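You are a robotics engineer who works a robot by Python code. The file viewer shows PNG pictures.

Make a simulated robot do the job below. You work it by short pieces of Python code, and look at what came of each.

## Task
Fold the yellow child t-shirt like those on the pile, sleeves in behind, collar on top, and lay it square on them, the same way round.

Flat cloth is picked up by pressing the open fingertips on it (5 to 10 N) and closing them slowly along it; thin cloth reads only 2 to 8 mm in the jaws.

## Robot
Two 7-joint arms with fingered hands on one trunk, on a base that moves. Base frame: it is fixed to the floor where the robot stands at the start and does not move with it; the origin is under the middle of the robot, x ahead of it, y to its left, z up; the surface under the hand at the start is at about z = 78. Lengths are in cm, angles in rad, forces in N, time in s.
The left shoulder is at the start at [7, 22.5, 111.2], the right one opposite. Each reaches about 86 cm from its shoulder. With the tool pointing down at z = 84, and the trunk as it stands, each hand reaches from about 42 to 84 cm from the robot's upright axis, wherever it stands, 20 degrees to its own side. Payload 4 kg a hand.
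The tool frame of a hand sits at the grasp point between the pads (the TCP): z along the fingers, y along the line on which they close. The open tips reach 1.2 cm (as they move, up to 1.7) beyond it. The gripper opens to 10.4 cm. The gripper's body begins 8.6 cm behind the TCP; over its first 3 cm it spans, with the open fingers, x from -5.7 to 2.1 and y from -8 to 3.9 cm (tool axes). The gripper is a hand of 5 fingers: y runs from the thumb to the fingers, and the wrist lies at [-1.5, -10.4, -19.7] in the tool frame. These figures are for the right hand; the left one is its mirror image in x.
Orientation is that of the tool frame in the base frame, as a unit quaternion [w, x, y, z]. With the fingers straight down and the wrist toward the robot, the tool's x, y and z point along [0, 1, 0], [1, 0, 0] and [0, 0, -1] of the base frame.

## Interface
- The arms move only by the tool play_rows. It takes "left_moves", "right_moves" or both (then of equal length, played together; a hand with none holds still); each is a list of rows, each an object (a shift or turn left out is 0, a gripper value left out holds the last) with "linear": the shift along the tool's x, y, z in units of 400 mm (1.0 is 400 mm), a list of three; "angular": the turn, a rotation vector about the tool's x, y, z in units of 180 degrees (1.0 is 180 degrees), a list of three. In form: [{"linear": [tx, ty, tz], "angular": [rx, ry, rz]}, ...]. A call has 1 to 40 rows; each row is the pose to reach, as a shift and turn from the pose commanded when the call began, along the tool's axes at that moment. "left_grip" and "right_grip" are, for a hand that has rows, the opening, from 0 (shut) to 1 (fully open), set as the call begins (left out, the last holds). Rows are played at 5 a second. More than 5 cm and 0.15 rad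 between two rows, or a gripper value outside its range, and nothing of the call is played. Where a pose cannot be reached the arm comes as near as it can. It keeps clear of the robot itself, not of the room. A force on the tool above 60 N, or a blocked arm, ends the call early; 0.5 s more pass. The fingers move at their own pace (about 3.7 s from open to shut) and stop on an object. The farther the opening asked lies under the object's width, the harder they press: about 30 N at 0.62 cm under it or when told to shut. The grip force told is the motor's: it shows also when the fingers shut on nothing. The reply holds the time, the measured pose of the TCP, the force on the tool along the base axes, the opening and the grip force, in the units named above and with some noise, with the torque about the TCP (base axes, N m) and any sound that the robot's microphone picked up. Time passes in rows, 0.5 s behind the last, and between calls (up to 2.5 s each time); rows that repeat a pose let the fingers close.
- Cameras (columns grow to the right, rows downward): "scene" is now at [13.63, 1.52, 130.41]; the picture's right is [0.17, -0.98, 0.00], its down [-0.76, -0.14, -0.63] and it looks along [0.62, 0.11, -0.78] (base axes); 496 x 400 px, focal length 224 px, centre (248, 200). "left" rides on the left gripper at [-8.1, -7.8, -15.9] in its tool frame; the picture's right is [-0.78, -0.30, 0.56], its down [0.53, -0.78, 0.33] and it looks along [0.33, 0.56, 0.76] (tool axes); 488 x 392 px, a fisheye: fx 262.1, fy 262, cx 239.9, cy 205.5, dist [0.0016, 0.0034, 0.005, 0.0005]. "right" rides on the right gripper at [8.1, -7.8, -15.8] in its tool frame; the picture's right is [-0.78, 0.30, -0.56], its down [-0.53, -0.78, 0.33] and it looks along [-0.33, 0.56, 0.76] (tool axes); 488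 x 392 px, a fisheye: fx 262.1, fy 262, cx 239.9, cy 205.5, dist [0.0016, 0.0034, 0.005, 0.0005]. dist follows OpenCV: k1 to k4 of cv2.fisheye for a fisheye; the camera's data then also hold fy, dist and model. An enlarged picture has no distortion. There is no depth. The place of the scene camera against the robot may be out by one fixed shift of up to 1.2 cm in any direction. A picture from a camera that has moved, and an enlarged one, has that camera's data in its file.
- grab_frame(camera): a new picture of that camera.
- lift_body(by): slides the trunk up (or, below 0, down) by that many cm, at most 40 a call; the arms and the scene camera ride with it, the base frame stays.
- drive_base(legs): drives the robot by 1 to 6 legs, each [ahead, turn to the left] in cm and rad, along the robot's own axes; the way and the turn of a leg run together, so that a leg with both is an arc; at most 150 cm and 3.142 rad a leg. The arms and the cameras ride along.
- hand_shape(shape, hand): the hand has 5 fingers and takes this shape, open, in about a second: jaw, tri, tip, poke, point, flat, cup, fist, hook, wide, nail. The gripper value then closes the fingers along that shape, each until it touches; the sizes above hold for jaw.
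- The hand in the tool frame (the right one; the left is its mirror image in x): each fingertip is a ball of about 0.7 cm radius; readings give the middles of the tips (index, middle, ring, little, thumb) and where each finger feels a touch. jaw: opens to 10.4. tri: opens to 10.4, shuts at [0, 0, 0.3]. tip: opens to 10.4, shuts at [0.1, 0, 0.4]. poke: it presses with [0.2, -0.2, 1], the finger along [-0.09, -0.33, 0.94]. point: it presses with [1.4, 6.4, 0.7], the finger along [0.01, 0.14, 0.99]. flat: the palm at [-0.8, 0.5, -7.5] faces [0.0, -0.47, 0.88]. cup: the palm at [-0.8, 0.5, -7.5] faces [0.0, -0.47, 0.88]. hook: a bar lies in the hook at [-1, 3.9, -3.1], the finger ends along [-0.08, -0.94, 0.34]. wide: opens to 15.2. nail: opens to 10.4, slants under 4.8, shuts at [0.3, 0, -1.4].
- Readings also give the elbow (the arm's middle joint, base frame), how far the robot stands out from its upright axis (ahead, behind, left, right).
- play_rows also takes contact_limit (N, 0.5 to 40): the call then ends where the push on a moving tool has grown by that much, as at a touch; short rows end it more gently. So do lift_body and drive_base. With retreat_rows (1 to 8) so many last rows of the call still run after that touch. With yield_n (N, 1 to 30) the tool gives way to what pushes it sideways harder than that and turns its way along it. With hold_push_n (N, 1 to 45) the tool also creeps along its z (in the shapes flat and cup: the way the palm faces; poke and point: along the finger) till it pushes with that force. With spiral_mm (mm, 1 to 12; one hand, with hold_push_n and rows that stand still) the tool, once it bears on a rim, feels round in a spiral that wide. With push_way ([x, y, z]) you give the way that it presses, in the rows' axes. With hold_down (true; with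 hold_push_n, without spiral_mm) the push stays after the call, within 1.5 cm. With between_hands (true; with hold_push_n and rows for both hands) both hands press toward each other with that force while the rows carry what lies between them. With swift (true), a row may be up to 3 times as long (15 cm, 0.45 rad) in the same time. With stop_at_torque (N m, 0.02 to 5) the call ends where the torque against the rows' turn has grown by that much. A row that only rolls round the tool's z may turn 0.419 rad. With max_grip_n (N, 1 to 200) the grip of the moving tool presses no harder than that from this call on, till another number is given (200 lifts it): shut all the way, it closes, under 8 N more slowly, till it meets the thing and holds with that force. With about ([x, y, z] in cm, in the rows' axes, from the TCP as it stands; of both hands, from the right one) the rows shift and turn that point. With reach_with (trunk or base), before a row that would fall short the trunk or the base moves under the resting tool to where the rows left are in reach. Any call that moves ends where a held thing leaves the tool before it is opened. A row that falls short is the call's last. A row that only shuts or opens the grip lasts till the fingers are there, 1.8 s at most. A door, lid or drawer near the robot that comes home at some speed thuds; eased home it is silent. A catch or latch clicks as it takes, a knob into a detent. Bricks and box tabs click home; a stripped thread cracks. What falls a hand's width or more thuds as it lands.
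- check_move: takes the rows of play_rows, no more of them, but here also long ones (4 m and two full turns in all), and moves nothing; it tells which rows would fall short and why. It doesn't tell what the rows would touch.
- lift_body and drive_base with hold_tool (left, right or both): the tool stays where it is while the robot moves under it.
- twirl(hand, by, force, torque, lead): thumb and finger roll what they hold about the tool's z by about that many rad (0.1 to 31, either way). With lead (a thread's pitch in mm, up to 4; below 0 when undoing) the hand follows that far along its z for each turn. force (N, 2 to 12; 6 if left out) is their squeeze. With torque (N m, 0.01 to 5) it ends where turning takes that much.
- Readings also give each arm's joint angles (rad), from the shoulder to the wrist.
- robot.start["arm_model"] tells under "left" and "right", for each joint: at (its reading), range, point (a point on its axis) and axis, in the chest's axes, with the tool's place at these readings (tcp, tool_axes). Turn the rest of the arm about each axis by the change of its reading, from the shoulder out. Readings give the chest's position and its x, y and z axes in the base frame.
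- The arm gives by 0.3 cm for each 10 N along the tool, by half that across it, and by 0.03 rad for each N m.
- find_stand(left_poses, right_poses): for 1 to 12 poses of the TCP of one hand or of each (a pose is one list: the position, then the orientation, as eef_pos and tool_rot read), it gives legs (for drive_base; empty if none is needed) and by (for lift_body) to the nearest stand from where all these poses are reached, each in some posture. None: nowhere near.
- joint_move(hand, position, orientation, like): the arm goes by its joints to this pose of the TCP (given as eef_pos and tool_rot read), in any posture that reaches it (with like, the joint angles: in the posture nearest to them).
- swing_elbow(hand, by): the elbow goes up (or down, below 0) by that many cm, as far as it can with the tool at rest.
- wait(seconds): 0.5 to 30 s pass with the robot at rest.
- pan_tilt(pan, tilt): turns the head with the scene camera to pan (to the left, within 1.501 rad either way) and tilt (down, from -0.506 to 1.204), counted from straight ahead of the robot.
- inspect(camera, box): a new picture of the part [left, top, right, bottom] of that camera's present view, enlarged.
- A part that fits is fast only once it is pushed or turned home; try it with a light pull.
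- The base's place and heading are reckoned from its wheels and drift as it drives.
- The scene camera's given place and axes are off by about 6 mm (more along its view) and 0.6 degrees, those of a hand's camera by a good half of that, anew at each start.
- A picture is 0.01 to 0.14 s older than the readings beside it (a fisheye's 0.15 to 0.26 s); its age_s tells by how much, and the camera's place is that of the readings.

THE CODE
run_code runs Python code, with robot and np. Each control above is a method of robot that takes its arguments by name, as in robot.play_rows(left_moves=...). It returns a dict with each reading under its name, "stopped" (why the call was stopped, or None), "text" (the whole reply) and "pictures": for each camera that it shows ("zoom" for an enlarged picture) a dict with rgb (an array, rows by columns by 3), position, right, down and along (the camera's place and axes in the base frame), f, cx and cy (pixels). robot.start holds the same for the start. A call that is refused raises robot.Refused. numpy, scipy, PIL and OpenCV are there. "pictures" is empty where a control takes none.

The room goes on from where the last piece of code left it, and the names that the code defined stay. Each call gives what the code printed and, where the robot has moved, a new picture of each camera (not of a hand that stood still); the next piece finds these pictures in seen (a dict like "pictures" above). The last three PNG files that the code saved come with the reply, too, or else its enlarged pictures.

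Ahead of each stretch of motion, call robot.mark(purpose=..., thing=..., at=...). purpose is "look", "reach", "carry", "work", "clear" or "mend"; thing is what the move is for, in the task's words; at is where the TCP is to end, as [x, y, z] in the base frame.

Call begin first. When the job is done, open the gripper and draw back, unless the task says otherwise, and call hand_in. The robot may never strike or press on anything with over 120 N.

Request:
begin()

```text
The code runs in /workdir/runs/start0.
t: 0.0
left_eef_pos: [46.2, 22.73, 102.12]
left_tool_rot: [0.0, 0.707, 0.707, 0.0]
left_ft_force: [0.0, 0.0, 0.0]
left_ft_torque: [0.0, 0.0, 0.0]
left_width: 10.37
left_grip_force: 0.0
left_shape: jaw
left_fingertips: [[-0.62, 5.83, 0.28], [1.11, 5.88, 0.4], [2.75, 5.99, 0.07], [4.33, 5.73, -1.86], [-0.01, -5.9, 0.21]]
left_joint angles: [1.379, 1.047, -0.939, 2.271, 1.194, -1.716, 1.066]
left_elbow: [24.8, 50.3, 108.9]
right_eef_pos: [53.47, -25.37, 100.3]
right_tool_rot: [-0.001, 0.706, 0.708, -0.002]
right_ft_force: [0.0, 0.0, 0.0]
right_ft_torque: [0.0, 0.0, 0.0]
right_width: 10.37
right_grip_force: 0.1
right_shape: jaw
right_fingertips: [[0.55, 5.77, 0.35], [-1.09, 5.88, 0.37], [-2.86, 5.8, 0.02], [-4.35, 5.73, -1.85], [-0.01, -5.9, 0.24]]
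right_joint angles: [1.159, 0.923, -0.749, 2.023, 1.019, -1.702, 0.805]
right_elbow: [26.8, -48.0, 104.2]
trunk travel left (down, up): [-60.7, 33.3]
robot x, y, heading: [-0.01, 0.23, -0.002]
stands out: [61.0, 27.0, 58.0, 56.0]
chest position: [0.02, -0.0, 111.2]
chest axes: [[1.0, 0.0, -0.0002], [0.0, 1.0, 0.0], [0.0002, 0.0, 1.0]]
head pan, tilt: [0.175, 0.888]
at 0 s; pictures: scene, right, left
```

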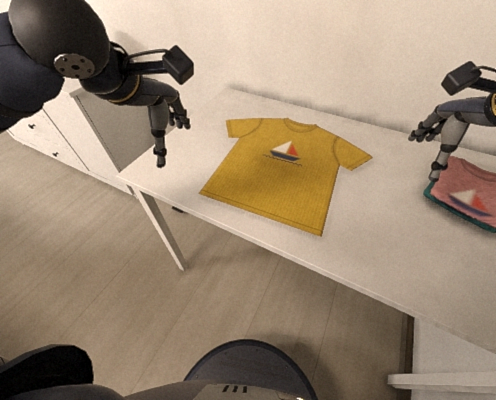

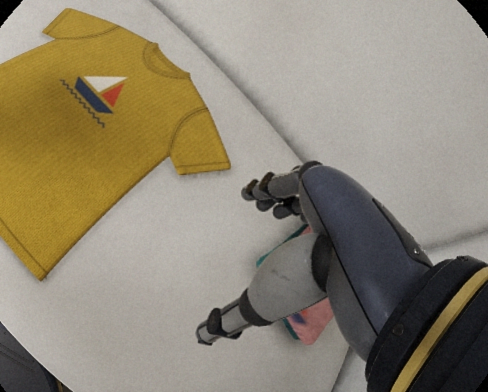

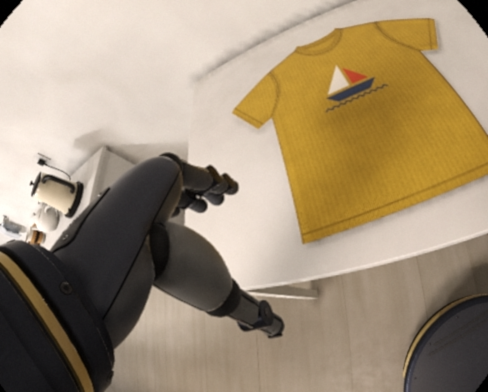

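```python
import numpy as np, cv2
from PIL import Image
print(robot.start.keys())
for k,v in robot.start['pictures'].items():
    print(k,{a:(b if a!='rgb' else b.shape) for a,b in v.items()})
print(robot.start['arm_model'])
z1=robot.inspect(camera='scene',box=[190,95,390,255])
z2=robot.inspect(camera='scene',box=[396,140,496,240])
print(z1.keys()); print(z1['text'])
for z in (z1,z2):
    print({a:(b if a!='rgb' else b.shape) for a,b in z['pictures']['zoom'].items()})
```

```text
dict_keys(['stopped', 'text', 't', 'left_eef_pos', 'left_tool_rot', 'left_ft_force', 'left_ft_torque', 'left_width', 'left_grip_force', 'left_shape', 'left_fingertips', 'left_joint angles', 'left_elbow', 'right_eef_pos', 'right_tool_rot', 'right_ft_force', 'right_ft_torque', 'right_width', 'right_grip_force', 'right_shape', 'right_fingertips', 'right_joint angles', 'right_elbow', 'trunk travel left (down, up)', 'robot x, y, heading', 'stands out', 'chest position', 'chest axes', 'head pan, tilt', 'pictures', 'arm_model'])
scene {'position': array([ 13.63,   1.52, 130.41]), 'right': array([ 0.174 , -0.9847,  0.    ]), 'down': array([-0.764, -0.135, -0.631]), 'along': array([ 0.6213,  0.1098, -0.7758]), 'f': 224.5, 'cx': 248.0, 'cy': 200.0, 'age_s': 0.115, 'rgb': (400, 496, 3)}
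right {'position': array([ 45.84, -17.29, 116.08]), 'right': array([ 0.2998, -0.775 ,  0.5563]), 'down': array([-0.7767, -0.5369, -0.3295]), 'along': array([ 0.554 , -0.3332, -0.7629]), 'f': 262.1, 'cx': 239.9, 'cy': 205.5, 'fy': 262.0, 'dist': array([0.0016, 0.0034, 0.005 , 0.0005]), 'model': 'fisheye', 'age_s': 0.229, 'rgb': (392, 488, 3)}
left {'position': array([ 38.37,  14.58, 118.05]), 'right': array([-0.2964, -0.7754, -0.5576]), 'down': array([-0.7773,  0.5351, -0.3309]), 'along': array([ 0.5549,  0.3354, -0.7613]), 'f': 262.1, 'cx': 239.9, 'cy': 205.5, 'fy': 262.0, 'dist': array([0.0016, 0.0034, 0.005 , 0.0005]), 'model': 'fisheye', 'age_s': 0.232, 'rgb': (392, 488, 3)}
{'left': {'at': [1.37829, 1.04737, -0.93881, 2.26998, 1.19346, -1.71514, 1.06657], 'range': [[-1.15192, 2.96706], [-0.40143, 2.56563], [-2.56563, 2.56563], [0.03491, 2.51327], [-2.86234, 2.86234], [-2.00713, 2.00713], [-3.00197, 3.00197]], 'point': [[6.98, 15.5, 0.01], [6.98, 22.5, 0.01], [11.84, 31.07, -0.94], [24.77, 50.28, -2.25], [29.48, 42.49, 2.17], [35.72, 24.23, 10.67], [39.03, 24.23, 6.28]], 'axis': [[0.0, -1.0, 0.0], [0.1911, 0.0, 0.9816], [-0.4906, -0.8661, 0.0955], [0.3479, -0.2952, -0.8898], [-0.2958, 0.8661, -0.403], [-0.6989, -0.4838, -0.5268], [-0.6019, -0.0001, 0.7986]], 'slides': [False, False, False, False, False, False, False], 'tcp': [46.17, 22.73, -9.05], 'tool_axes': [[-0.0006, 1.0, -0.0004], [1.0, 0.0006, 0.0001], [0.0001, -0.0004, -1.0]]}, 'right': {'at': [1.15942, 0.92398, -0.74805, 2.02266, 1.0191, -1.70117, 0.8046], 'range': [[-1.15192, 2.96706], [-0.40143, 2.56563], [-2.56563, 2.56563], [0.03491, 2.51327], [-2.86234, 2.86234], [-2.00713, 2.00713], [-3.00197, 3.00197]], 'point': [[6.98, -15.5, 0.01], [6.98, -22.5, 0.01], [12.45, -30.4, -2.38], [26.79, -48.01, -7.03], [33.14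, -41.98, -1.96], [43.05, -26.86, 8.88], [46.35, -26.86, 4.48]], 'axis': [[0.0, -1.0, 0.0], [-0.3997, 0.0, -0.9167], [0.5525, -0.798, -0.2409], [-0.2644, -0.4418, 0.8573], [0.4699, 0.7172, 0.5146], [0.5787, -0.6905, 0.434], [0.5999, -0.0002, -0.8001]], 'slides': [False, False, False, False, False, False, False], 'tcp': [53.44, -25.38, -10.87], 'tool_axes': [[-0.0031, 1.0, -0.0025], [1.0, 0.0031, -0.0025], [-0.0025, -0.0025, -1.0]]}}
dict_keys(['stopped', 'text', '2.48 times; it has an f, cx and cy of its own', 'pictures'])
2.48 times; it has an f, cx and cy of its own
{'position': array([ 13.63,   1.52, 130.41]), 'right': array([ 0.174 , -0.9847,  0.    ]), 'down': array([-0.764, -0.135, -0.631]), 'along': array([ 0.6213,  0.1098, -0.7758]), 'f': 556.8, 'cx': 143.8, 'cy': 262.0, 'age_s': 0.115, 'rgb': (400, 496, 3)}
{'position': array([ 13.63,   1.52, 130.41]), 'right': array([ 0.174 , -0.9847,  0.    ]), 'down': array([-0.764, -0.135, -0.631]), 'along': array([ 0.6213,  0.1098, -0.7758]), 'f': 898.0, 'cx': -496.0, 'cy': 240.0, 'age_s': 0.115, 'rgb': (400, 496, 3)}
at 0 s; pictures: 002_zoom.png, 003_zoom.png
```

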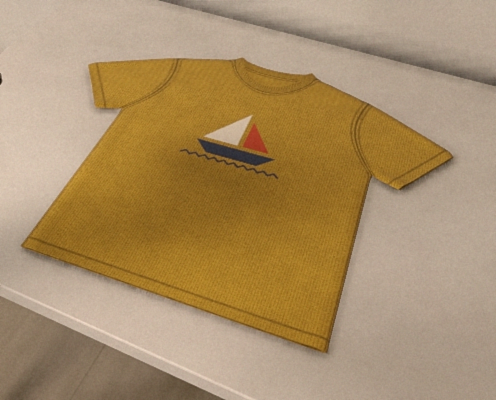

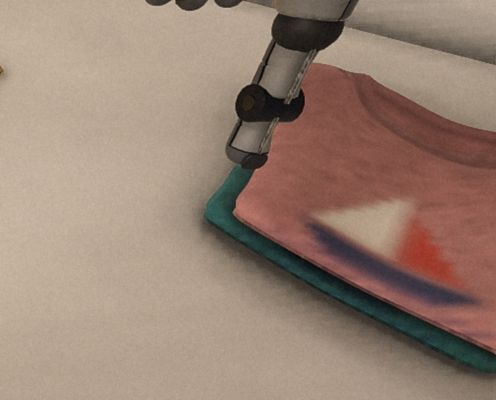

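```python
S0=robot.start['pictures']
robot.mark(purpose='look',thing='pile of folded t-shirts',at=[53.5,-25.4,100.3])
r=robot.pan_tilt(pan=-0.35,tilt=0.85)
print(r['text'])
```

```text
t: 1.4
left_eef_pos: [46.2, 22.73, 102.12]
left_tool_rot: [0.0, 0.707, 0.707, 0.0]
left_ft_force: [-0.2, -0.1, -0.1]
left_ft_torque: [0.01, -0.03, 0.01]
left_width: 10.37
left_grip_force: 0.0
left_shape: jaw
left_fingertips: [[-0.62, 5.83, 0.28], [1.11, 5.88, 0.4], [2.75, 5.99, 0.07], [4.33, 5.73, -1.86], [-0.01, -5.9, 0.21]]
left_joint angles: [1.379, 1.047, -0.939, 2.271, 1.194, -1.716, 1.066]
left_elbow: [24.8, 50.3, 108.9]
right_eef_pos: [53.47, -25.37, 100.3]
right_tool_rot: [-0.001, 0.706, 0.708, -0.002]
right_ft_force: [-0.1, -0.1, 0.0]
right_ft_torque: [0.01, -0.03, 0.01]
right_width: 10.37
right_grip_force: 0.1
right_shape: jaw
right_fingertips: [[0.55, 5.77, 0.35], [-1.09, 5.88, 0.37], [-2.86, 5.8, 0.02], [-4.35, 5.73, -1.85], [-0.01, -5.9, 0.24]]
right_joint angles: [1.159, 0.923, -0.749, 2.023, 1.019, -1.702, 0.805]
right_elbow: [26.8, -48.0, 104.2]
trunk travel left (down, up): [-60.7, 33.3]
robot x, y, heading: [-0.01, 0.23, -0.002]
stands out: [61.0, 27.0, 58.0, 56.0]
chest position: [0.02, -0.0, 111.2]
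chest axes: [[1.0, 0.0, -0.0002], [0.0, 1.0, 0.0], [0.0002, 0.0, 1.0]]
head pan, tilt: [-0.351, 0.848]
at 1 s; pictures: scene
```

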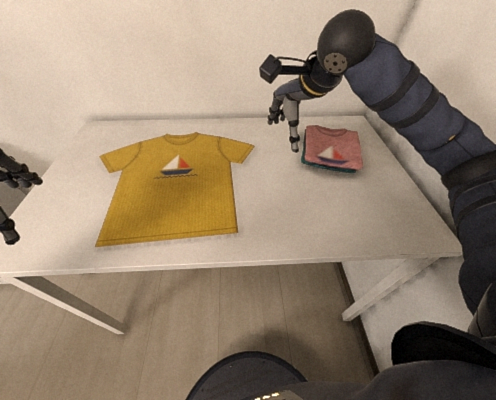

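```python
def ray(p,u,v):
    if p.get('model')=='fisheye':
        K=np.array([[p['f'],0,p['cx']],[0,p['fy'],p['cy']],[0,0,1.]])
        q=cv2.fisheye.undistortPoints(np.array([[[u,v]]],float),K,np.array(p['dist'],float))[0,0]
        x,y=q
    else:
        x=(u-p['cx'])/p['f']; y=(v-p['cy'])/p['f']
    d=x*np.array(p['right'])+y*np.array(p['down'])+np.array(p['along'])
    return np.array(p['position'],float),d/np.linalg.norm(d)
def hit(p,u,v,z=78):
    o,d=ray(p,u,v); return o+d*(z-o[2])/d[2]
def proj(p,P):
    P=np.asarray(P,float); sh=P.shape[:-1]
    Q=P.reshape(-1,3)-p['position']
    c=np.stack([Q@p['right'],Q@p['down'],Q@p['along']],1)
    if p.get('model')=='fisheye':
        r=np.hypot(c[:,0],c[:,1])+1e-9; th=np.arctan2(r,c[:,2]); k=p['dist']
        td=th*(1+k[0]*th**2+k[1]*th**4+k[2]*th**6+k[3]*th**8)
        u=p['f']*td*c[:,0]/r+p['cx']; v=p['fy']*td*c[:,1]/r+p['cy']
    else:
        cz=np.where(c[:,2]>1e-3,c[:,2],1e-3)
        u=p['f']*c[:,0]/cz+p['cx']; v=p['f']*c[:,1]/cz+p['cy']
    return np.stack([u,v],1).reshape(sh+(2,))
def tri(obs):
    A=np.zeros((3,3));b=np.zeros(3)
    rs=[ray(*o) for o in obs]
    for o,d in rs:
        M=np.eye(3)-np.outer(d,d);A+=M;b+=M@o
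    X=np.linalg.solve(A,b)
    return X,[float(np.linalg.norm(np.cross(X-o,d))) for o,d in rs]
def topmap(p,x0,x1,y0,y1,z=78,s=10,name=None,grid=5):
    xs=x1-(np.arange(int((x1-x0)*s))+.5)/s; ys=y1-(np.arange(int((y1-y0)*s))+.5)/s
    X,Y=np.meshgrid(xs,ys,indexing='ij')
    uv=proj(p,np.stack([X,Y,np.full_like(X,z)],-1)).astype(np.float32)
    im=cv2.remap(np.ascontiguousarray(p['rgb']),uv[...,0],uv[...,1],cv2.INTER_CUBIC)
    if grid:
        ov=im.copy()
        for x in range(int(np.ceil(x0/grid))*grid,int(x1)+1,grid):
            r=int((x1-x)*s);cv2.line(ov,(0,r),(im.shape[1],r),(0,90,255),1)
        for y in range(int(np.ceil(y0/grid))*grid,int(y1)+1,grid):
            c=int((y1-y)*s);cv2.line(ov,(c,0),(c,im.shape[0]),(0,90,255),1)
        im=cv2.addWeighted(im,.75,ov,.25,0)
        for x in range(int(np.ceil(x0/grid))*grid,int(x1)+1,grid):
            r=int((x1-x)*s);cv2.putText(im,str(x),(2,r-2),0,.4,(0,0,255),1)
        for y in range(int(np.ceil(y0/grid))*grid,int(y1)+1,grid):
            c=int((y1-y)*s);cv2.putText(im,str(y),(c+2,12),0,.4,(0,0,255),1)
    if name: Image.fromarray(im).save(name)
    return im
def big(p,name,k=2):
    Image.fromarray(p['rgb']).resize((p['rgb'].shape[1]*k,p['rgb'].shape[0]*k),Image.BICUBIC).save(name)
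S1=seen['scene']
zp=robot.inspect(camera='scene',box=[290,112,376,182])['pictures']['zoom']
zs=robot.inspect(camera='scene',box=[85,115,265,260])['pictures']['zoom']
big(zp,'a.png');big(zs,'b.png')
topmap(S1,10,100,-70,50,s=8,name='c.png',grid=10)
```

```text
at 1 s; pictures: a.png, b.png, c.png
```

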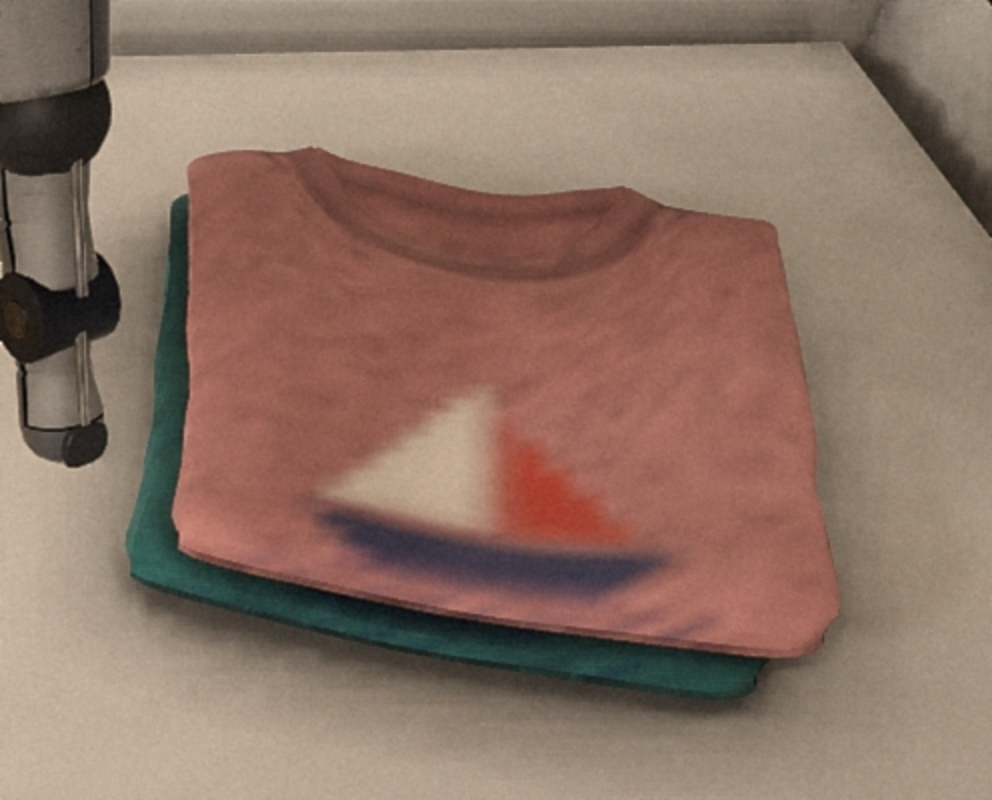

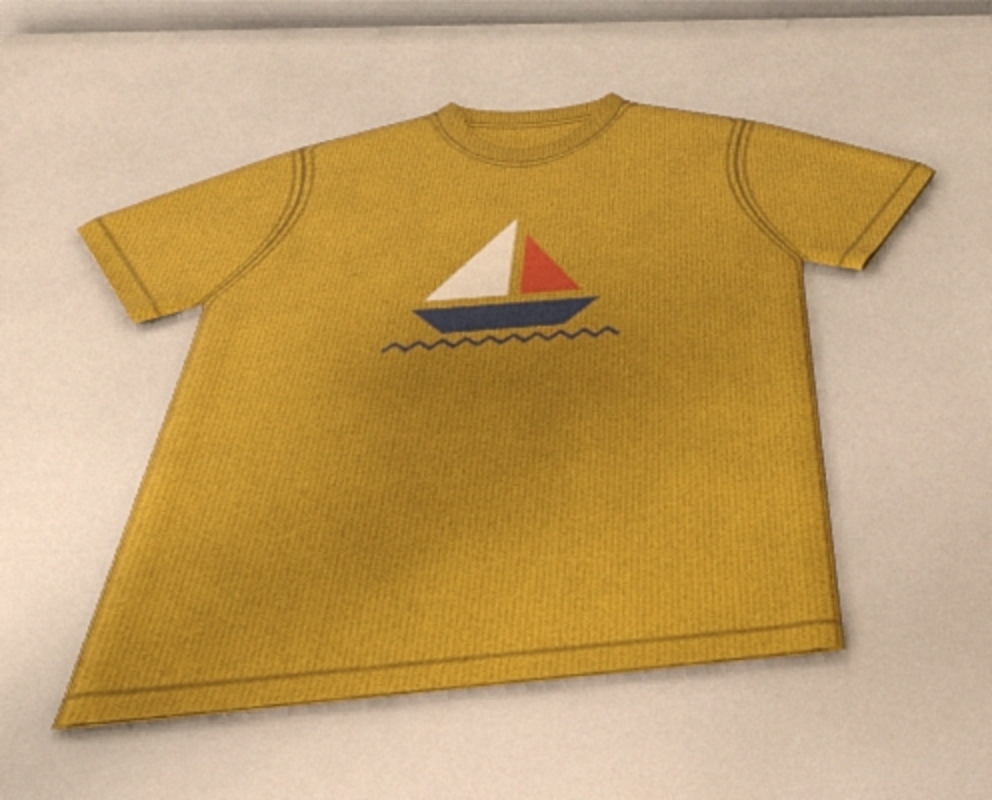

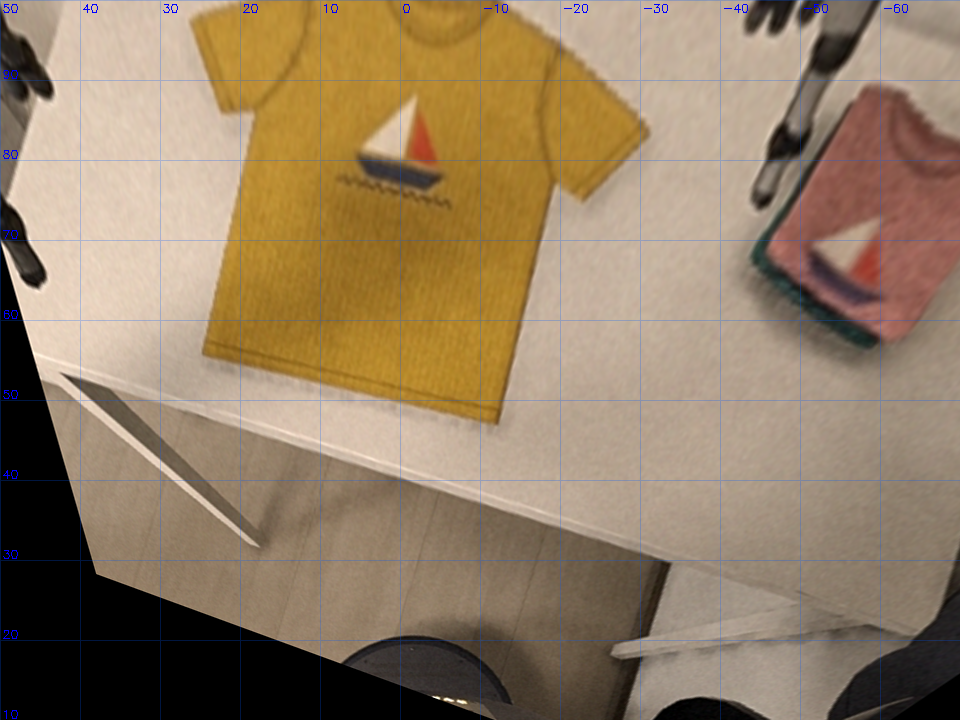

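```python
topmap(S1,20,120,-85,55,s=7,name='c.png',grid=10)
a=topmap(S0['left'],30,120,-45,55,s=7,grid=10)
b=topmap(S0['right'],30,120,-45,55,s=7,grid=10)
Image.fromarray(np.hstack([a,b])).save('a.png')
big(S0['left'],'b.png')
```

```text
at 1 s; pictures: c.png, a.png, b.png
```

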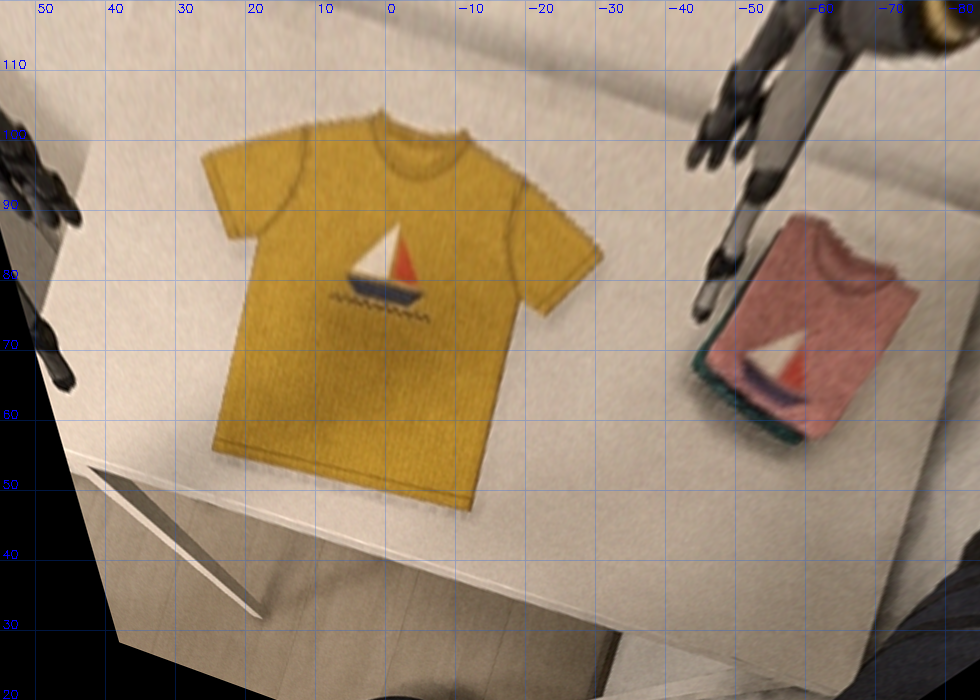

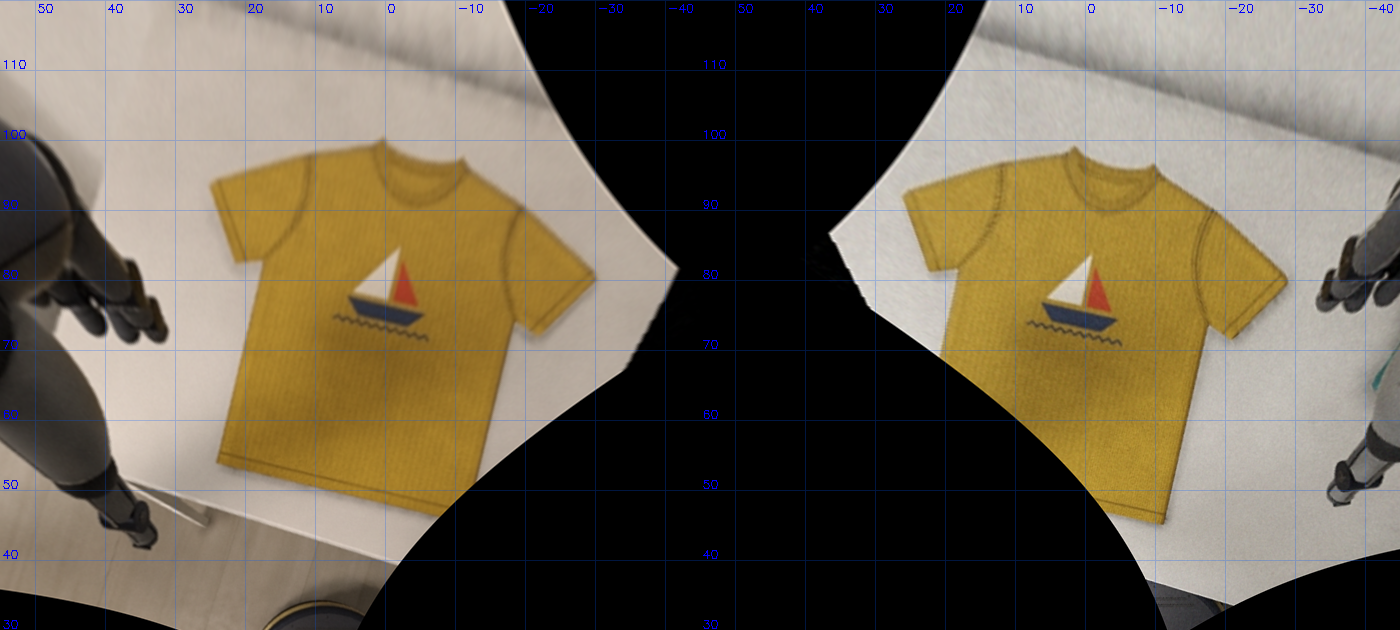

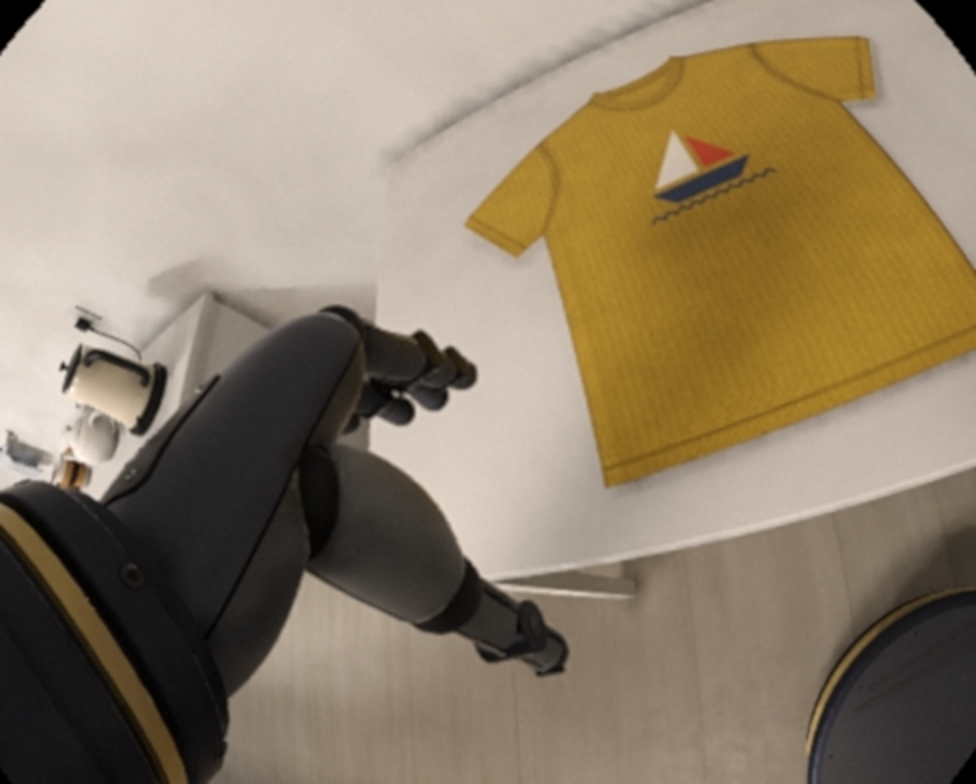

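```python
zl=robot.inspect(camera='left',box=[220,0,488,260])['pictures']['zoom']
zr=robot.inspect(camera='right',box=[0,0,250,290])['pictures']['zoom']
for z in (zl,zr): print({a:(b if a!='rgb' else b.shape) for a,b in z.items()})
big(zl,'a.png');big(zr,'b.png')
big(S1,'c.png')
```

```text
{'position': array([ 38.37,  14.58, 118.05]), 'right': array([-0.2963, -0.7754, -0.5576]), 'down': array([-0.7773,  0.5351, -0.3309]), 'along': array([ 0.555 ,  0.3354, -0.7612]), 'f': 199.1, 'cx': 60.9, 'cy': 426.7, 'age_s': 0.243, 'rgb': (488, 488, 3)}
{'position': array([ 45.84, -17.29, 116.08]), 'right': array([ 0.2999, -0.775 ,  0.5563]), 'down': array([-0.7767, -0.537 , -0.3295]), 'along': array([ 0.554 , -0.3332, -0.7629]), 'f': 186.2, 'cx': 399.0, 'cy': 399.0, 'age_s': 0.207, 'rgb': (488, 488, 3)}
at 1 s; pictures: a.png, b.png, c.png
```

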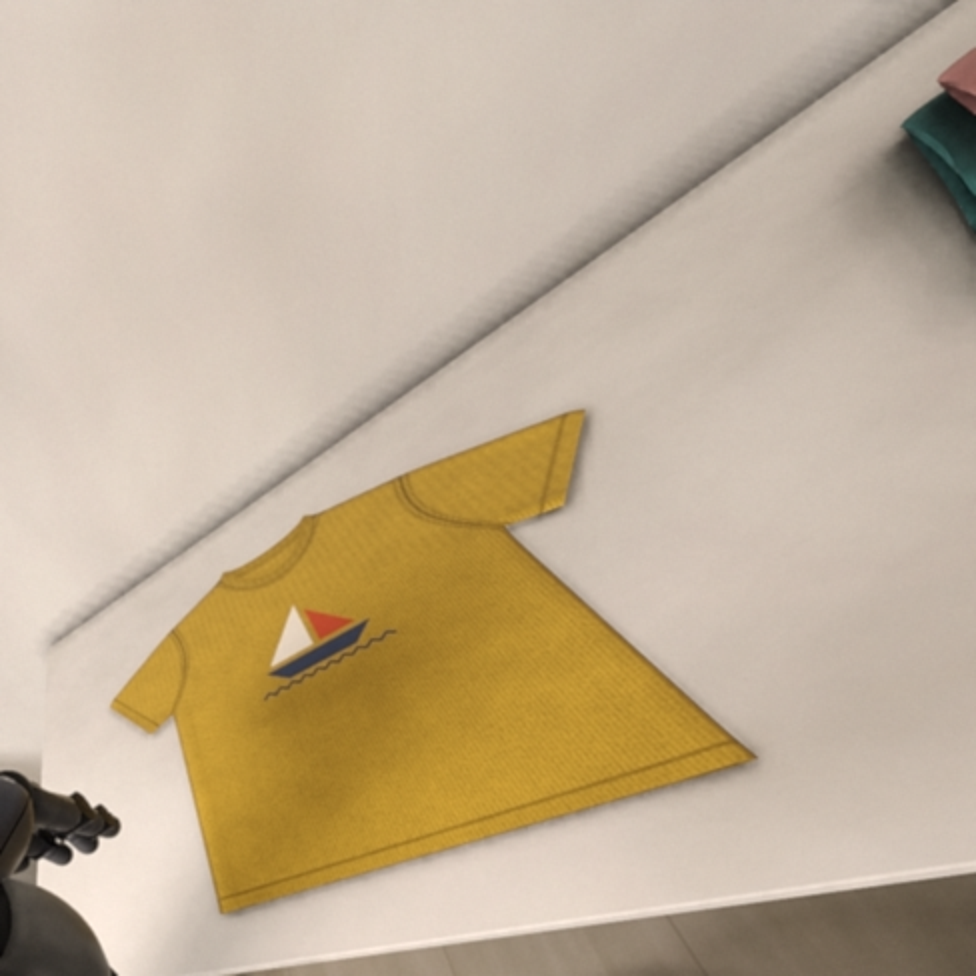

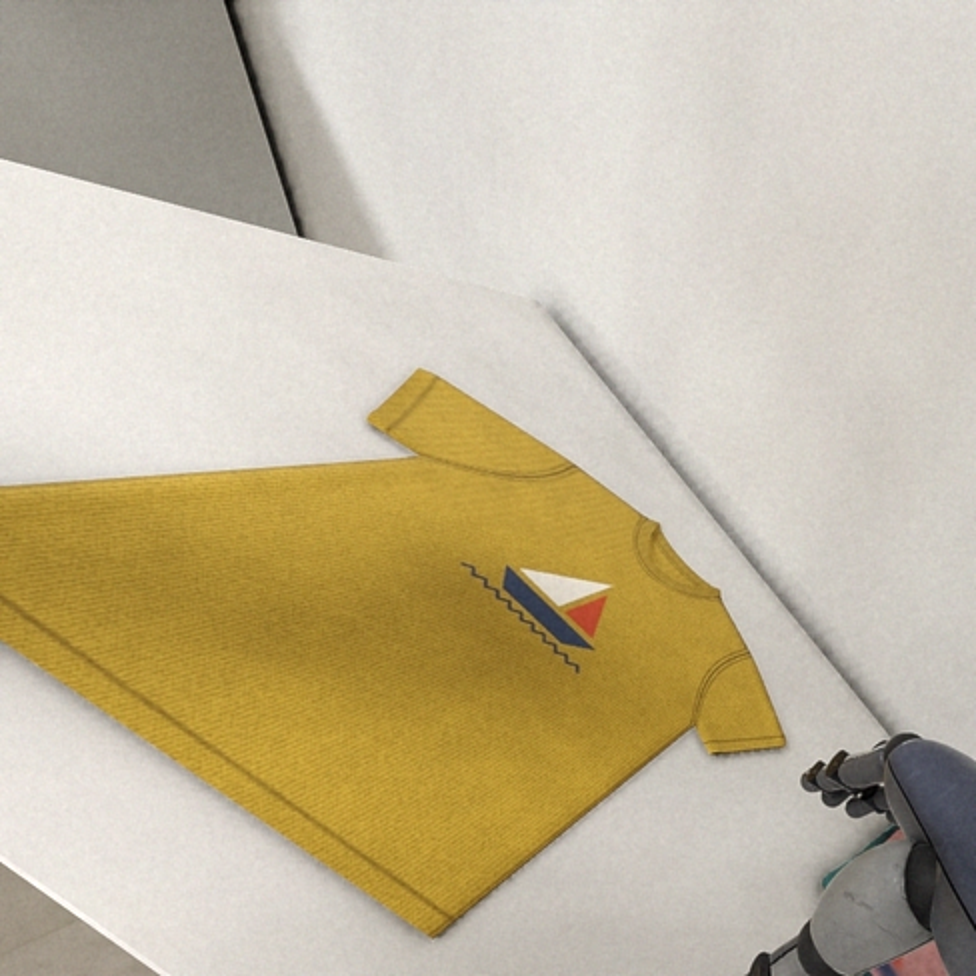

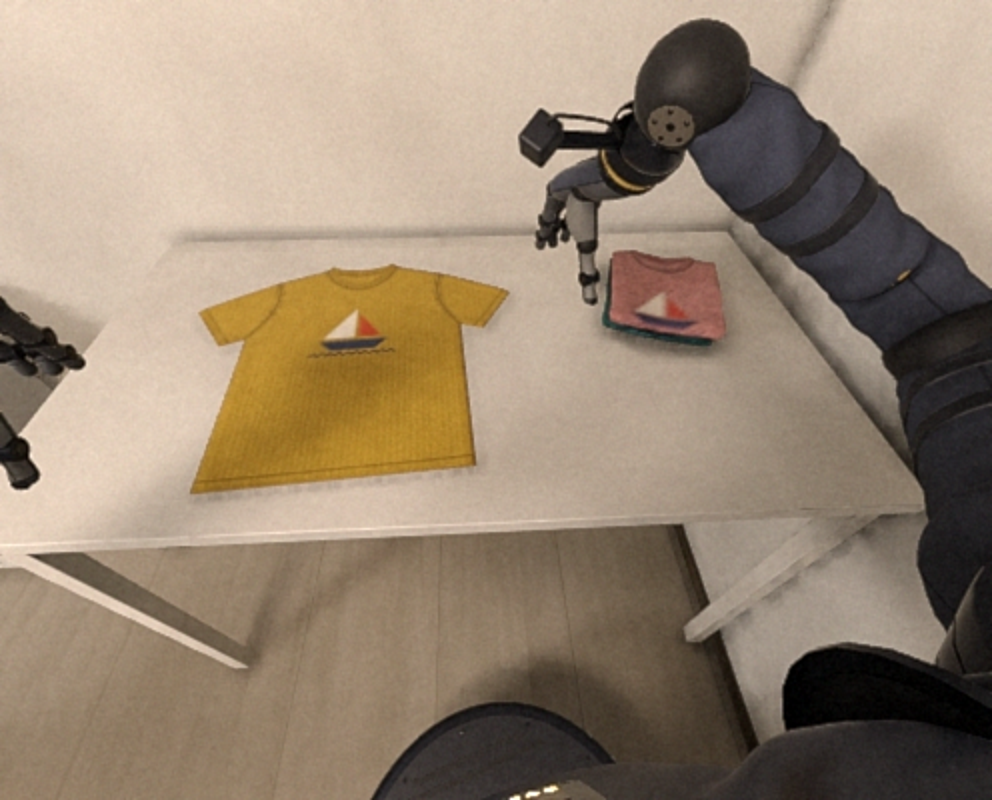

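```python
from scipy.optimize import least_squares
from scipy.spatial.transform import Rotation as Rot
z1p=z1['pictures']['zoom']
O={'zs':(zs,'scene',2,dict(hemL=(53,729),hemR=(845,648),pitL=(203,304),pitR=(803,262),cLt=(78,229),cLb=(139,322),cRt=(936,171),cRb=(861,269),nL=(452,102),nR=(613,93),sail=(517,219),hL=(412,311),hR=(600,296))),
'zl':(zl,'left',2,dict(hemL=(221,913),hemR=(757,758),pitL=(174,714),pitR=(505,526),cLt=(110,707),cLb=(151,733),cRt=(584,409),cRb=(565,506),nL=(221,574),nR=(306,515),sail=(294,604),hL=(268,673),hR=(369,620))),
'zr':(zr,'right',2,dict(hemR=(435,937),pitL=(417,456),pitR=(695,726),cLt=(419,368),cLb=(367,420),cRt=(786,746),cRb=(711,753),nL=(660,523),nR=(720,591),sail=(614,586),hL=(507,565),hR=(595,649))),
'z1':(z1p,'scene',1,dict(hemL=(21,245),hemR=(328,352),pitL=(121,108),pitR=(371,177),cLt=(88,64),cLb=(96,107),cRt=(453,156),cRb=(397,189),nL=(241,58),nR=(312,74),sail=(252,114),hL=(197,139),hR=(274,160)))}
names=list(O['zs'][3])
def corr(p,c):
    M=np.stack([p['right'],p['down'],p['along']],1)
    M2=M@Rot.from_rotvec(c[3:6]).as_matrix()
    q=dict(p);q['position']=np.array(p['position'])+M@c[:3]
    if len(c)>6: q['position']=q['position']+c[6:9]
    q['right'],q['down'],q['along']=M2.T
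    return q
def unpack(x): return {'scene':x[:9],'left':x[9:15],'right':x[15:21]},x[21],x[22:].reshape(-1,2)
sig=np.r_[[.35,.35,.6],[.007]*3,[.5]*3,[.22,.22,.3],[.004]*3,[.22,.22,.3],[.004]*3]
def res(x):
    C,z,P=unpack(x);r=[x[:21]/sig,[(z-78.3)/1.0]]
    for k,(p,cam,s,d) in O.items():
        q=corr(p,C[cam])
        for n,uv in d.items():
            r.append((proj(q,np.r_[P[names.index(n)],z])-np.array(uv)/s)/0.7)
    return np.concatenate(r)
x0=np.r_[np.zeros(21),78.3,np.array([hit(zs,*(np.array(O['zs'][3][n])/2))[:2] for n in names]).ravel()]
sol=least_squares(res,x0);CAL,z0,P=unpack(sol.x)
cov=np.linalg.inv(sol.jac.T@sol.jac)
np.set_printoptions(precision=3,suppress=True,linewidth=160)
print(CAL,z0,np.sqrt(cov[21,21]),np.sqrt(np.mean(sol.fun[22:]**2)))
LM={n:P[i] for i,n in enumerate(names)}
for i,n in enumerate(names): print(n,P[i],np.sqrt(np.diag(cov)[22+2*i:24+2*i]))
ax=(LM['nL']+LM['nR'])/2-(LM['hemL']+LM['hemR'])/2; print('len',np.linalg.norm(ax),'ang',np.degrees(np.arctan2(ax[1],ax[0])))
ax/=np.linalg.norm(ax); lf=np.array([-ax[1],ax[0]]); h0=(LM['hemL']+LM['hemR'])/2
for n in names: print(n,np.array([(LM[n]-h0)@ax,(LM[n]-h0)@lf]))
q=corr(S1,CAL['scene'])
for uv in [(20,545),(500,528),(915,508),(728,231),(180,240),(60,385)]: print(uv,hit(q,uv[0]/2,uv[1]/2,z0-.3))
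for uv in [(752,752),(685,535)]: print('floor',hit(q,uv[0]/2,uv[1]/2,0))
```

```text
{'scene': array([-0.626,  0.227,  0.765, -0.01 ,  0.006, -0.006, -0.104,  0.27 , -0.632]), 'left': array([-0.028, -0.016, -0.126, -0.005,  0.001, -0.005]), 'right': array([ 0.067, -0.019,  0.008, -0.002,  0.004,  0.006])} 78.49839049683222 0.4098075582467504 0.689171571050725
hemL [53.273 23.885] [0.266 0.285]
hemR [ 45.187 -11.568] [0.212 0.197]
pitL [81.61  17.448] [0.483 0.269]
pitR [ 73.309 -18.122] [0.408 0.247]
cLt [91.982 25.083] [0.586 0.331]
cLb [81.205 21.212] [0.481 0.291]
cRt [ 79.526 -29.562] [0.467 0.326]
cRb [ 71.361 -21.353] [0.392 0.264]
nL [98.824  0.714] [0.652 0.237]
nR [ 96.134 -10.673] [0.624 0.247]
sail [83.745 -1.793] [0.501 0.211]
hL [76.763  5.569] [0.436 0.211]
hR [74.271 -5.315] [0.414 0.201]
len 49.51796777084335 ang -12.999266054130361
hemL [-0.048 18.182]
hemR [  0.048 -18.182]
pitL [29.01  18.283]
pitR [ 28.923 -18.242]
cLt [37.399 28.056]
cLb [27.77  21.859]
cRt [ 37.555 -27.99 ]
cRb [ 27.752 -21.829]
nL [49.548  5.85 ]
nR [49.488 -5.85 ]
sail [35.419  0.016]
hL [26.96   5.619]
hR [26.98  -5.547]
(20, 545) [52.901 42.008 78.198]
(500, 528) [ 35.863 -11.391  78.198]
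(915, 508) [ 20.632 -61.453  78.198]
(728, 231) [ 84.832 -84.361  78.198]
(180, 240) [120.671  30.4    78.198]
(60, 385) [80.526 43.935 78.198]
floor [ -0.814 -60.346   0.   ]
floor [ 48.251 -77.205   0.   ]
at 1 s; pictures: none, as the robot has not moved
```

```python
qp=corr(zp,CAL['scene']);ql=corr(zl,CAL['left']);qr=corr(S0['right'],CAL['right'])
print('pink FL',tri([(qp,190/2,163/2),(ql,939/2,82/2)]))
print('teal FL',tri([(qp,173/2,205/2),(ql,902/2,125/2)]))
zr2=robot.inspect(camera='right',box=[240,210,360,360])['pictures']['zoom']
big(zr2,'a.png')
for zz in (81,82,83):
    c={n:hit(qp,uv[0]/2,uv[1]/2,zz)[:2] for n,uv in dict(FL=(188,160),FR=(777,224),NR=(836,655),NL=(172,545),nL=(316,148),nR=(625,186),hL=(312,512),hR=(672,557),sail=(490,385)).items()}
    print(zz,c)
    print(' w',np.linalg.norm(c['FL']-c['FR']),np.linalg.norm(c['NL']-c['NR']),'l',np.linalg.norm(c['FL']-c['NL']),np.linalg.norm(c['FR']-c['NR']),'neck',np.linalg.norm(c['nL']-c['nR']))
    a=(c['FL']+c['FR']-c['NL']-c['NR']);print(' ang',np.degrees(np.arctan2(a[1],a[0])))
topmap(qp,45,95,-80,-35,z=82,s=18,name='b.png')
```

```text
pink FL (array([ 80.694, -51.635,  81.603]), [0.05923833432498189, 0.05923833432495375])
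teal FL (array([ 81.65 , -51.992,  79.535]), [0.10441373639519044, 0.10441373639520944])
81 {'FL': array([ 81.832, -52.35 ]), 'FR': array([ 71.642, -69.349]), 'NR': array([ 52.792, -56.744]), 'NL': array([ 63.424, -41.318]), 'nL': array([ 81.03 , -57.014]), 'nR': array([ 75.358, -65.865]), 'hL': array([ 63.388, -46.065]), 'hR': array([ 58.001, -55.009]), 'sail': array([ 67.058, -54.798])}
 w 19.818684301739452 18.735315229149144 l 21.46106580195916 22.67632124580166 neck 10.51315273365664
 ang -32.39058445543154
82 {'FL': array([ 80.428, -51.317]), 'FR': array([ 70.449, -67.964]), 'NR': array([ 51.988, -55.62 ]), 'NL': array([ 62.4  , -40.513]), 'nL': array([ 79.643, -55.884]), 'nR': array([ 74.088, -64.553]), 'hL': array([ 62.365, -45.162]), 'hR': array([ 57.09 , -53.921]), 'sail': array([ 65.959, -53.714])}
 w 19.4091603739938 18.34817752800917 l 21.017604478946176 22.207748458525966 neck 10.295913913211859
 ang -32.39058445543154
83 {'FL': array([ 79.025, -50.284]), 'FR': array([ 69.256, -66.58 ]), 'NR': array([ 51.184, -54.497]), 'NL': array([ 61.377, -39.708]), 'nL': array([ 78.256, -54.755]), 'nR': array([ 72.818, -63.24 ]), 'hL': array([ 61.343, -44.258]), 'hR': array([ 56.179, -52.833]), 'sail': array([ 64.861, -52.63 ])}
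 w 18.99963644624816 17.961039826869218 l 20.57414315593318 21.739175671250297 neck 10.078675092767101
 ang -32.39058445543156
at 1 s; pictures: a.png, b.png
```

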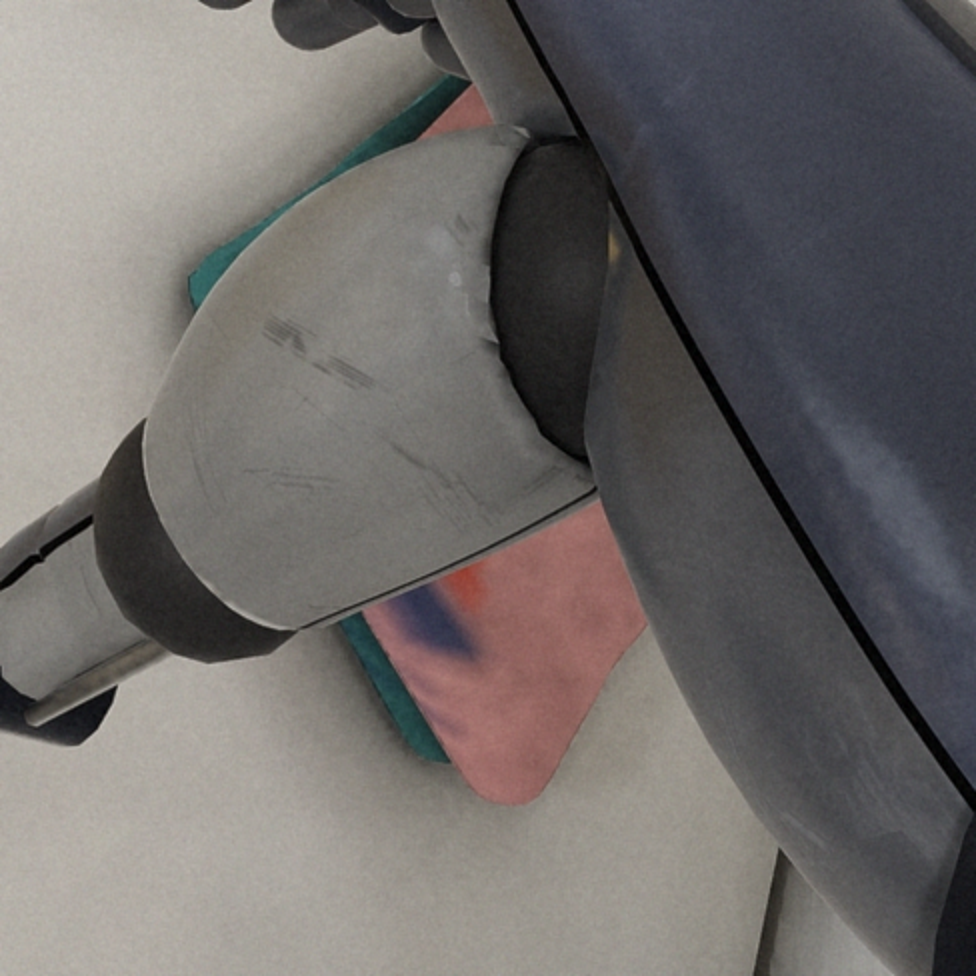

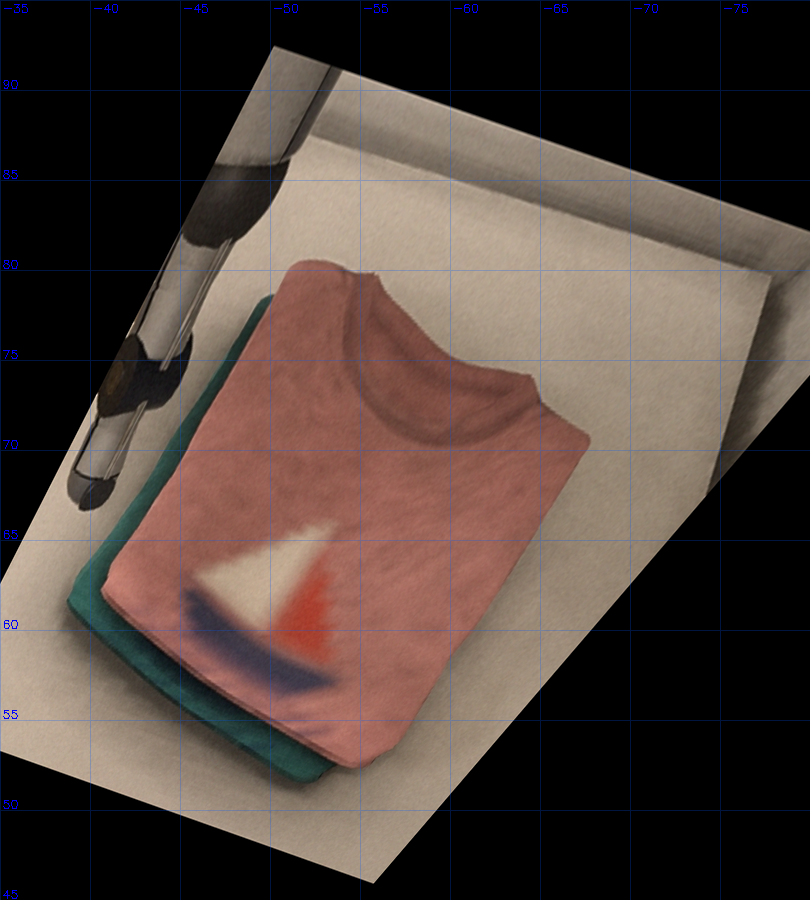

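```python
from scipy.spatial.transform import Slerp
from scipy.interpolate import PchipInterpolator
D=np.radians
TA=D(-17.3); ZT=78.2
def Rz(a): return Rot.from_euler('z',a).as_matrix()
def Ry(a): return Rot.from_euler('y',a).as_matrix()
def Rx(a): return Rot.from_euler('x',a).as_matrix()
R0=np.array([[0,1,0],[1,0,0],[0,0,-1.]]).T
def ori(yaw,pitch=0,roll=0): return Rz(D(yaw))@Ry(-D(pitch))@Rx(D(roll))@R0   # base yaw, deg
def orit(yaw,pitch=0,roll=0): return ori(yaw-17.3,pitch,roll)                  # table yaw
def T(u,v,z): return Rz(TA)@np.array([u,v,z],float)
def iT(p): 
    p=np.asarray(p,float)
    if len(p)==2: p=np.r_[p,ZT]
    return Rz(-TA)@p
def q2R(q): return Rot.from_quat([q[1],q[2],q[3],q[0]]).as_matrix()
def R2q(R): q=Rot.from_matrix(R).as_quat(); return [q[3],q[0],q[1],q[2]]
ST=r
def cur(h): return np.array(ST[h+'_eef_pos'],float),q2R(ST[h+'_tool_rot'])
def rows(p0,Rr,poses):
    return [{'linear':(Rr.T@(p-p0)/40).tolist(),'angular':(Rot.from_matrix(Rr.T@R).as_rotvec()/np.pi).tolist()} for p,R in poses]
def path(keys,n,ts=None,ease=0.5):
    P=np.array([k[0] for k in keys]);Rs=Rot.from_matrix([k[1] for k in keys])
    if ts is None:
        d=np.linalg.norm(np.diff(P,axis=0),axis=1)+20*np.array([(Rs[i].inv()*Rs[i+1]).magnitude() for i in range(len(keys)-1)])*.5+1e-6
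        ts=np.r_[0,np.cumsum(d)]
    ts=np.array(ts,float);ts=ts/ts[-1]
    x=np.arange(1,n+1)/n; s=np.clip((1-ease)*x+ease*(3*x**2-2*x**3),0,1)
    PP=PchipInterpolator(ts,P)(s);RR=Slerp(ts,Rs)(s).as_matrix()
    return list(zip(PP,RR))
def steps(p0,Rr,poses):
    a=[(p0,Rr)]+list(poses)
    return max(np.linalg.norm(a[i+1][0]-a[i][0]) for i in range(len(poses))),max(Rot.from_matrix(a[i][1].T@a[i+1][1]).magnitude() for i in range(len(poses)))
def brief(r):
    print('stopped:',r.get('stopped'))
    for h in ('left','right'):
        if h+'_eef_pos' in r:
            print(h,'pos',r[h+'_eef_pos'],'table',iT(r[h+'_eef_pos']),'F',r[h+'_ft_force'],'w',r[h+'_width'],'gf',r[h+'_grip_force'],'elbow',r[h+'_elbow'])
    print('base',r['robot x, y, heading'],'chest',r['chest position'])
    for l in r['text'].split('\n'):
        if not any(l.startswith(k) for k in ('t:','left_eef','left_tool','left_ft','left_width','left_grip_f','left_shape','left_joint','left_elbow','right_eef','right_tool','right_ft','right_width','right_grip_f','right_shape','right_joint','right_elbow','trunk travel','robot x','stands out','chest','head pan')): print('  |',l)
def play(L=None,Rt=None,base=None,quiet=False,**kw):
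    global ST
    a={}
    if L is not None: a['left_moves']=rows(*((base or {}).get('left') or cur('left')),L)
    if Rt is not None: a['right_moves']=rows(*((base or {}).get('right') or cur('right')),Rt)
    r=robot.play_rows(**a,**kw); ST={**ST,**r}
    if not quiet: brief(r)
    return r
def check(L=None,Rt=None,stand=None,dz=0):
    # stand: hypothetical (u,v,heading deg) in table frame
    def tf(poses):
        if stand is None and dz==0: return poses
        bx,by,bh=ST['robot x, y, heading']
        if stand is None: M=np.eye(3);o=np.array([bx,by,0])
        else: M=Rz(bh-(D(stand[2])+TA));o=T(stand[0],stand[1],0)
        return [(M@(p-o)+np.array([bx,by,-dz]),M@R) for p,R in poses]
    a={}
    if L is not None: a['left_moves']=rows(*cur('left'),tf(L))
    if Rt is not None: a['right_moves']=rows(*cur('right'),tf(Rt))
    return robot.check_move(**a)
def SP(s,t,z): return np.r_[h0+s*ax+t*lf,z]
print(iT(SP(4,15.7,ZT)),iT(SP(4,-15.7,ZT)))
def pair(u,v,z,al,half=15.7,pitch=0,toe=0):
    b=np.array([-np.sin(D(al)),np.cos(D(al))])
    return (T(u+half*b[0],v+half*b[1],z),orit(al-toe,pitch)),(T(u-half*b[0],v-half*b[1],z),orit(al+toe,pitch))
ks=[pair(49.2,20.8,79.3,4.3),pair(48,22,100,0,pitch=5),pair(40,28,125,-15,pitch=30),pair(60,23,107,-15,pitch=20),pair(86,16,80,-15,pitch=0)]
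c=check([k[0] for k in ks],[k[1] for k in ks]);print(c['text'])
c=check([k[0] for k in ks],[k[1] for k in ks],dz=12);print(c['text'])
c=check([k[0] for k in ks[3:]],[k[1] for k in ks[3:]],stand=(16,5,5));print(c['text'])
```

```text
[47.983 36.476 78.2  ] [50.338  5.164 78.2  ]
left hand would fall short: row 5 (row 5: the arm is stretched; short by 21.8 cm and 0.192 rad; no clear posture reaches the last pose from here; it does with the base 30.0 cm ahead and 0.0 to the left; with reach_with the robot looks for a place from which the rows are in reach)
left fingertips at the last pose, as now bent (base frame): [[99.8, -0.6, 79.7], [100.8, 0.8, 79.6], [101.8, 2.1, 80.0], [102.4, 3.6, 81.9], [90.3, 6.1, 79.8]]
right fingertips at the last pose, as now bent (base frame): [[83.7, -26.2, 79.8], [82.9, -27.7, 79.7], [82.0, -29.1, 80.1], [81.0, -30.3, 82.0], [73.5, -20.4, 79.8]]
left hand would fall short: row 5 (row 5: the arm is stretched; short by 22.8 cm and 0.209 rad; no clear posture reaches the last pose from here; it does with the base 30.0 cm ahead and 0.0 to the left; with reach_with the robot looks for a place from which the rows are in reach)
right hand would fall short: row 5 (row 5: the arm is stretched; short by 2.4 cm and 0.017 rad; the last pose is in reach with the trunk moved by -10.0 cm; with reach_with the robot looks for a place from which the rows are in reach)
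left fingertips at the last pose, as now bent (base frame): [[99.8, -0.6, 67.7], [100.8, 0.8, 67.6], [101.8, 2.1, 68.0], [102.4, 3.6, 69.9], [90.3, 6.1, 67.8]]
right fingertips at the last pose, as now bent (base frame): [[83.7, -26.2, 67.8], [82.9, -27.7, 67.7], [82.0, -29.1, 68.1], [81.0, -30.3, 70.0], [73.5, -20.4, 67.8]]
every row is in reach
left fingertips at the last pose, as now bent (base frame): [[81.3, 17.1, 79.7], [82.0, 18.7, 79.6], [82.6, 20.2, 80.0], [82.9, 21.8, 81.9], [70.5, 21.7, 79.8]]
right fingertips at the last pose, as now bent (base frame): [[71.0, -11.2, 79.7], [70.5, -12.9, 79.6], [69.9, -14.5, 80.0], [69.2, -15.8, 81.9], [59.8, -7.8, 79.8]]
at 1 s; pictures: scene
```

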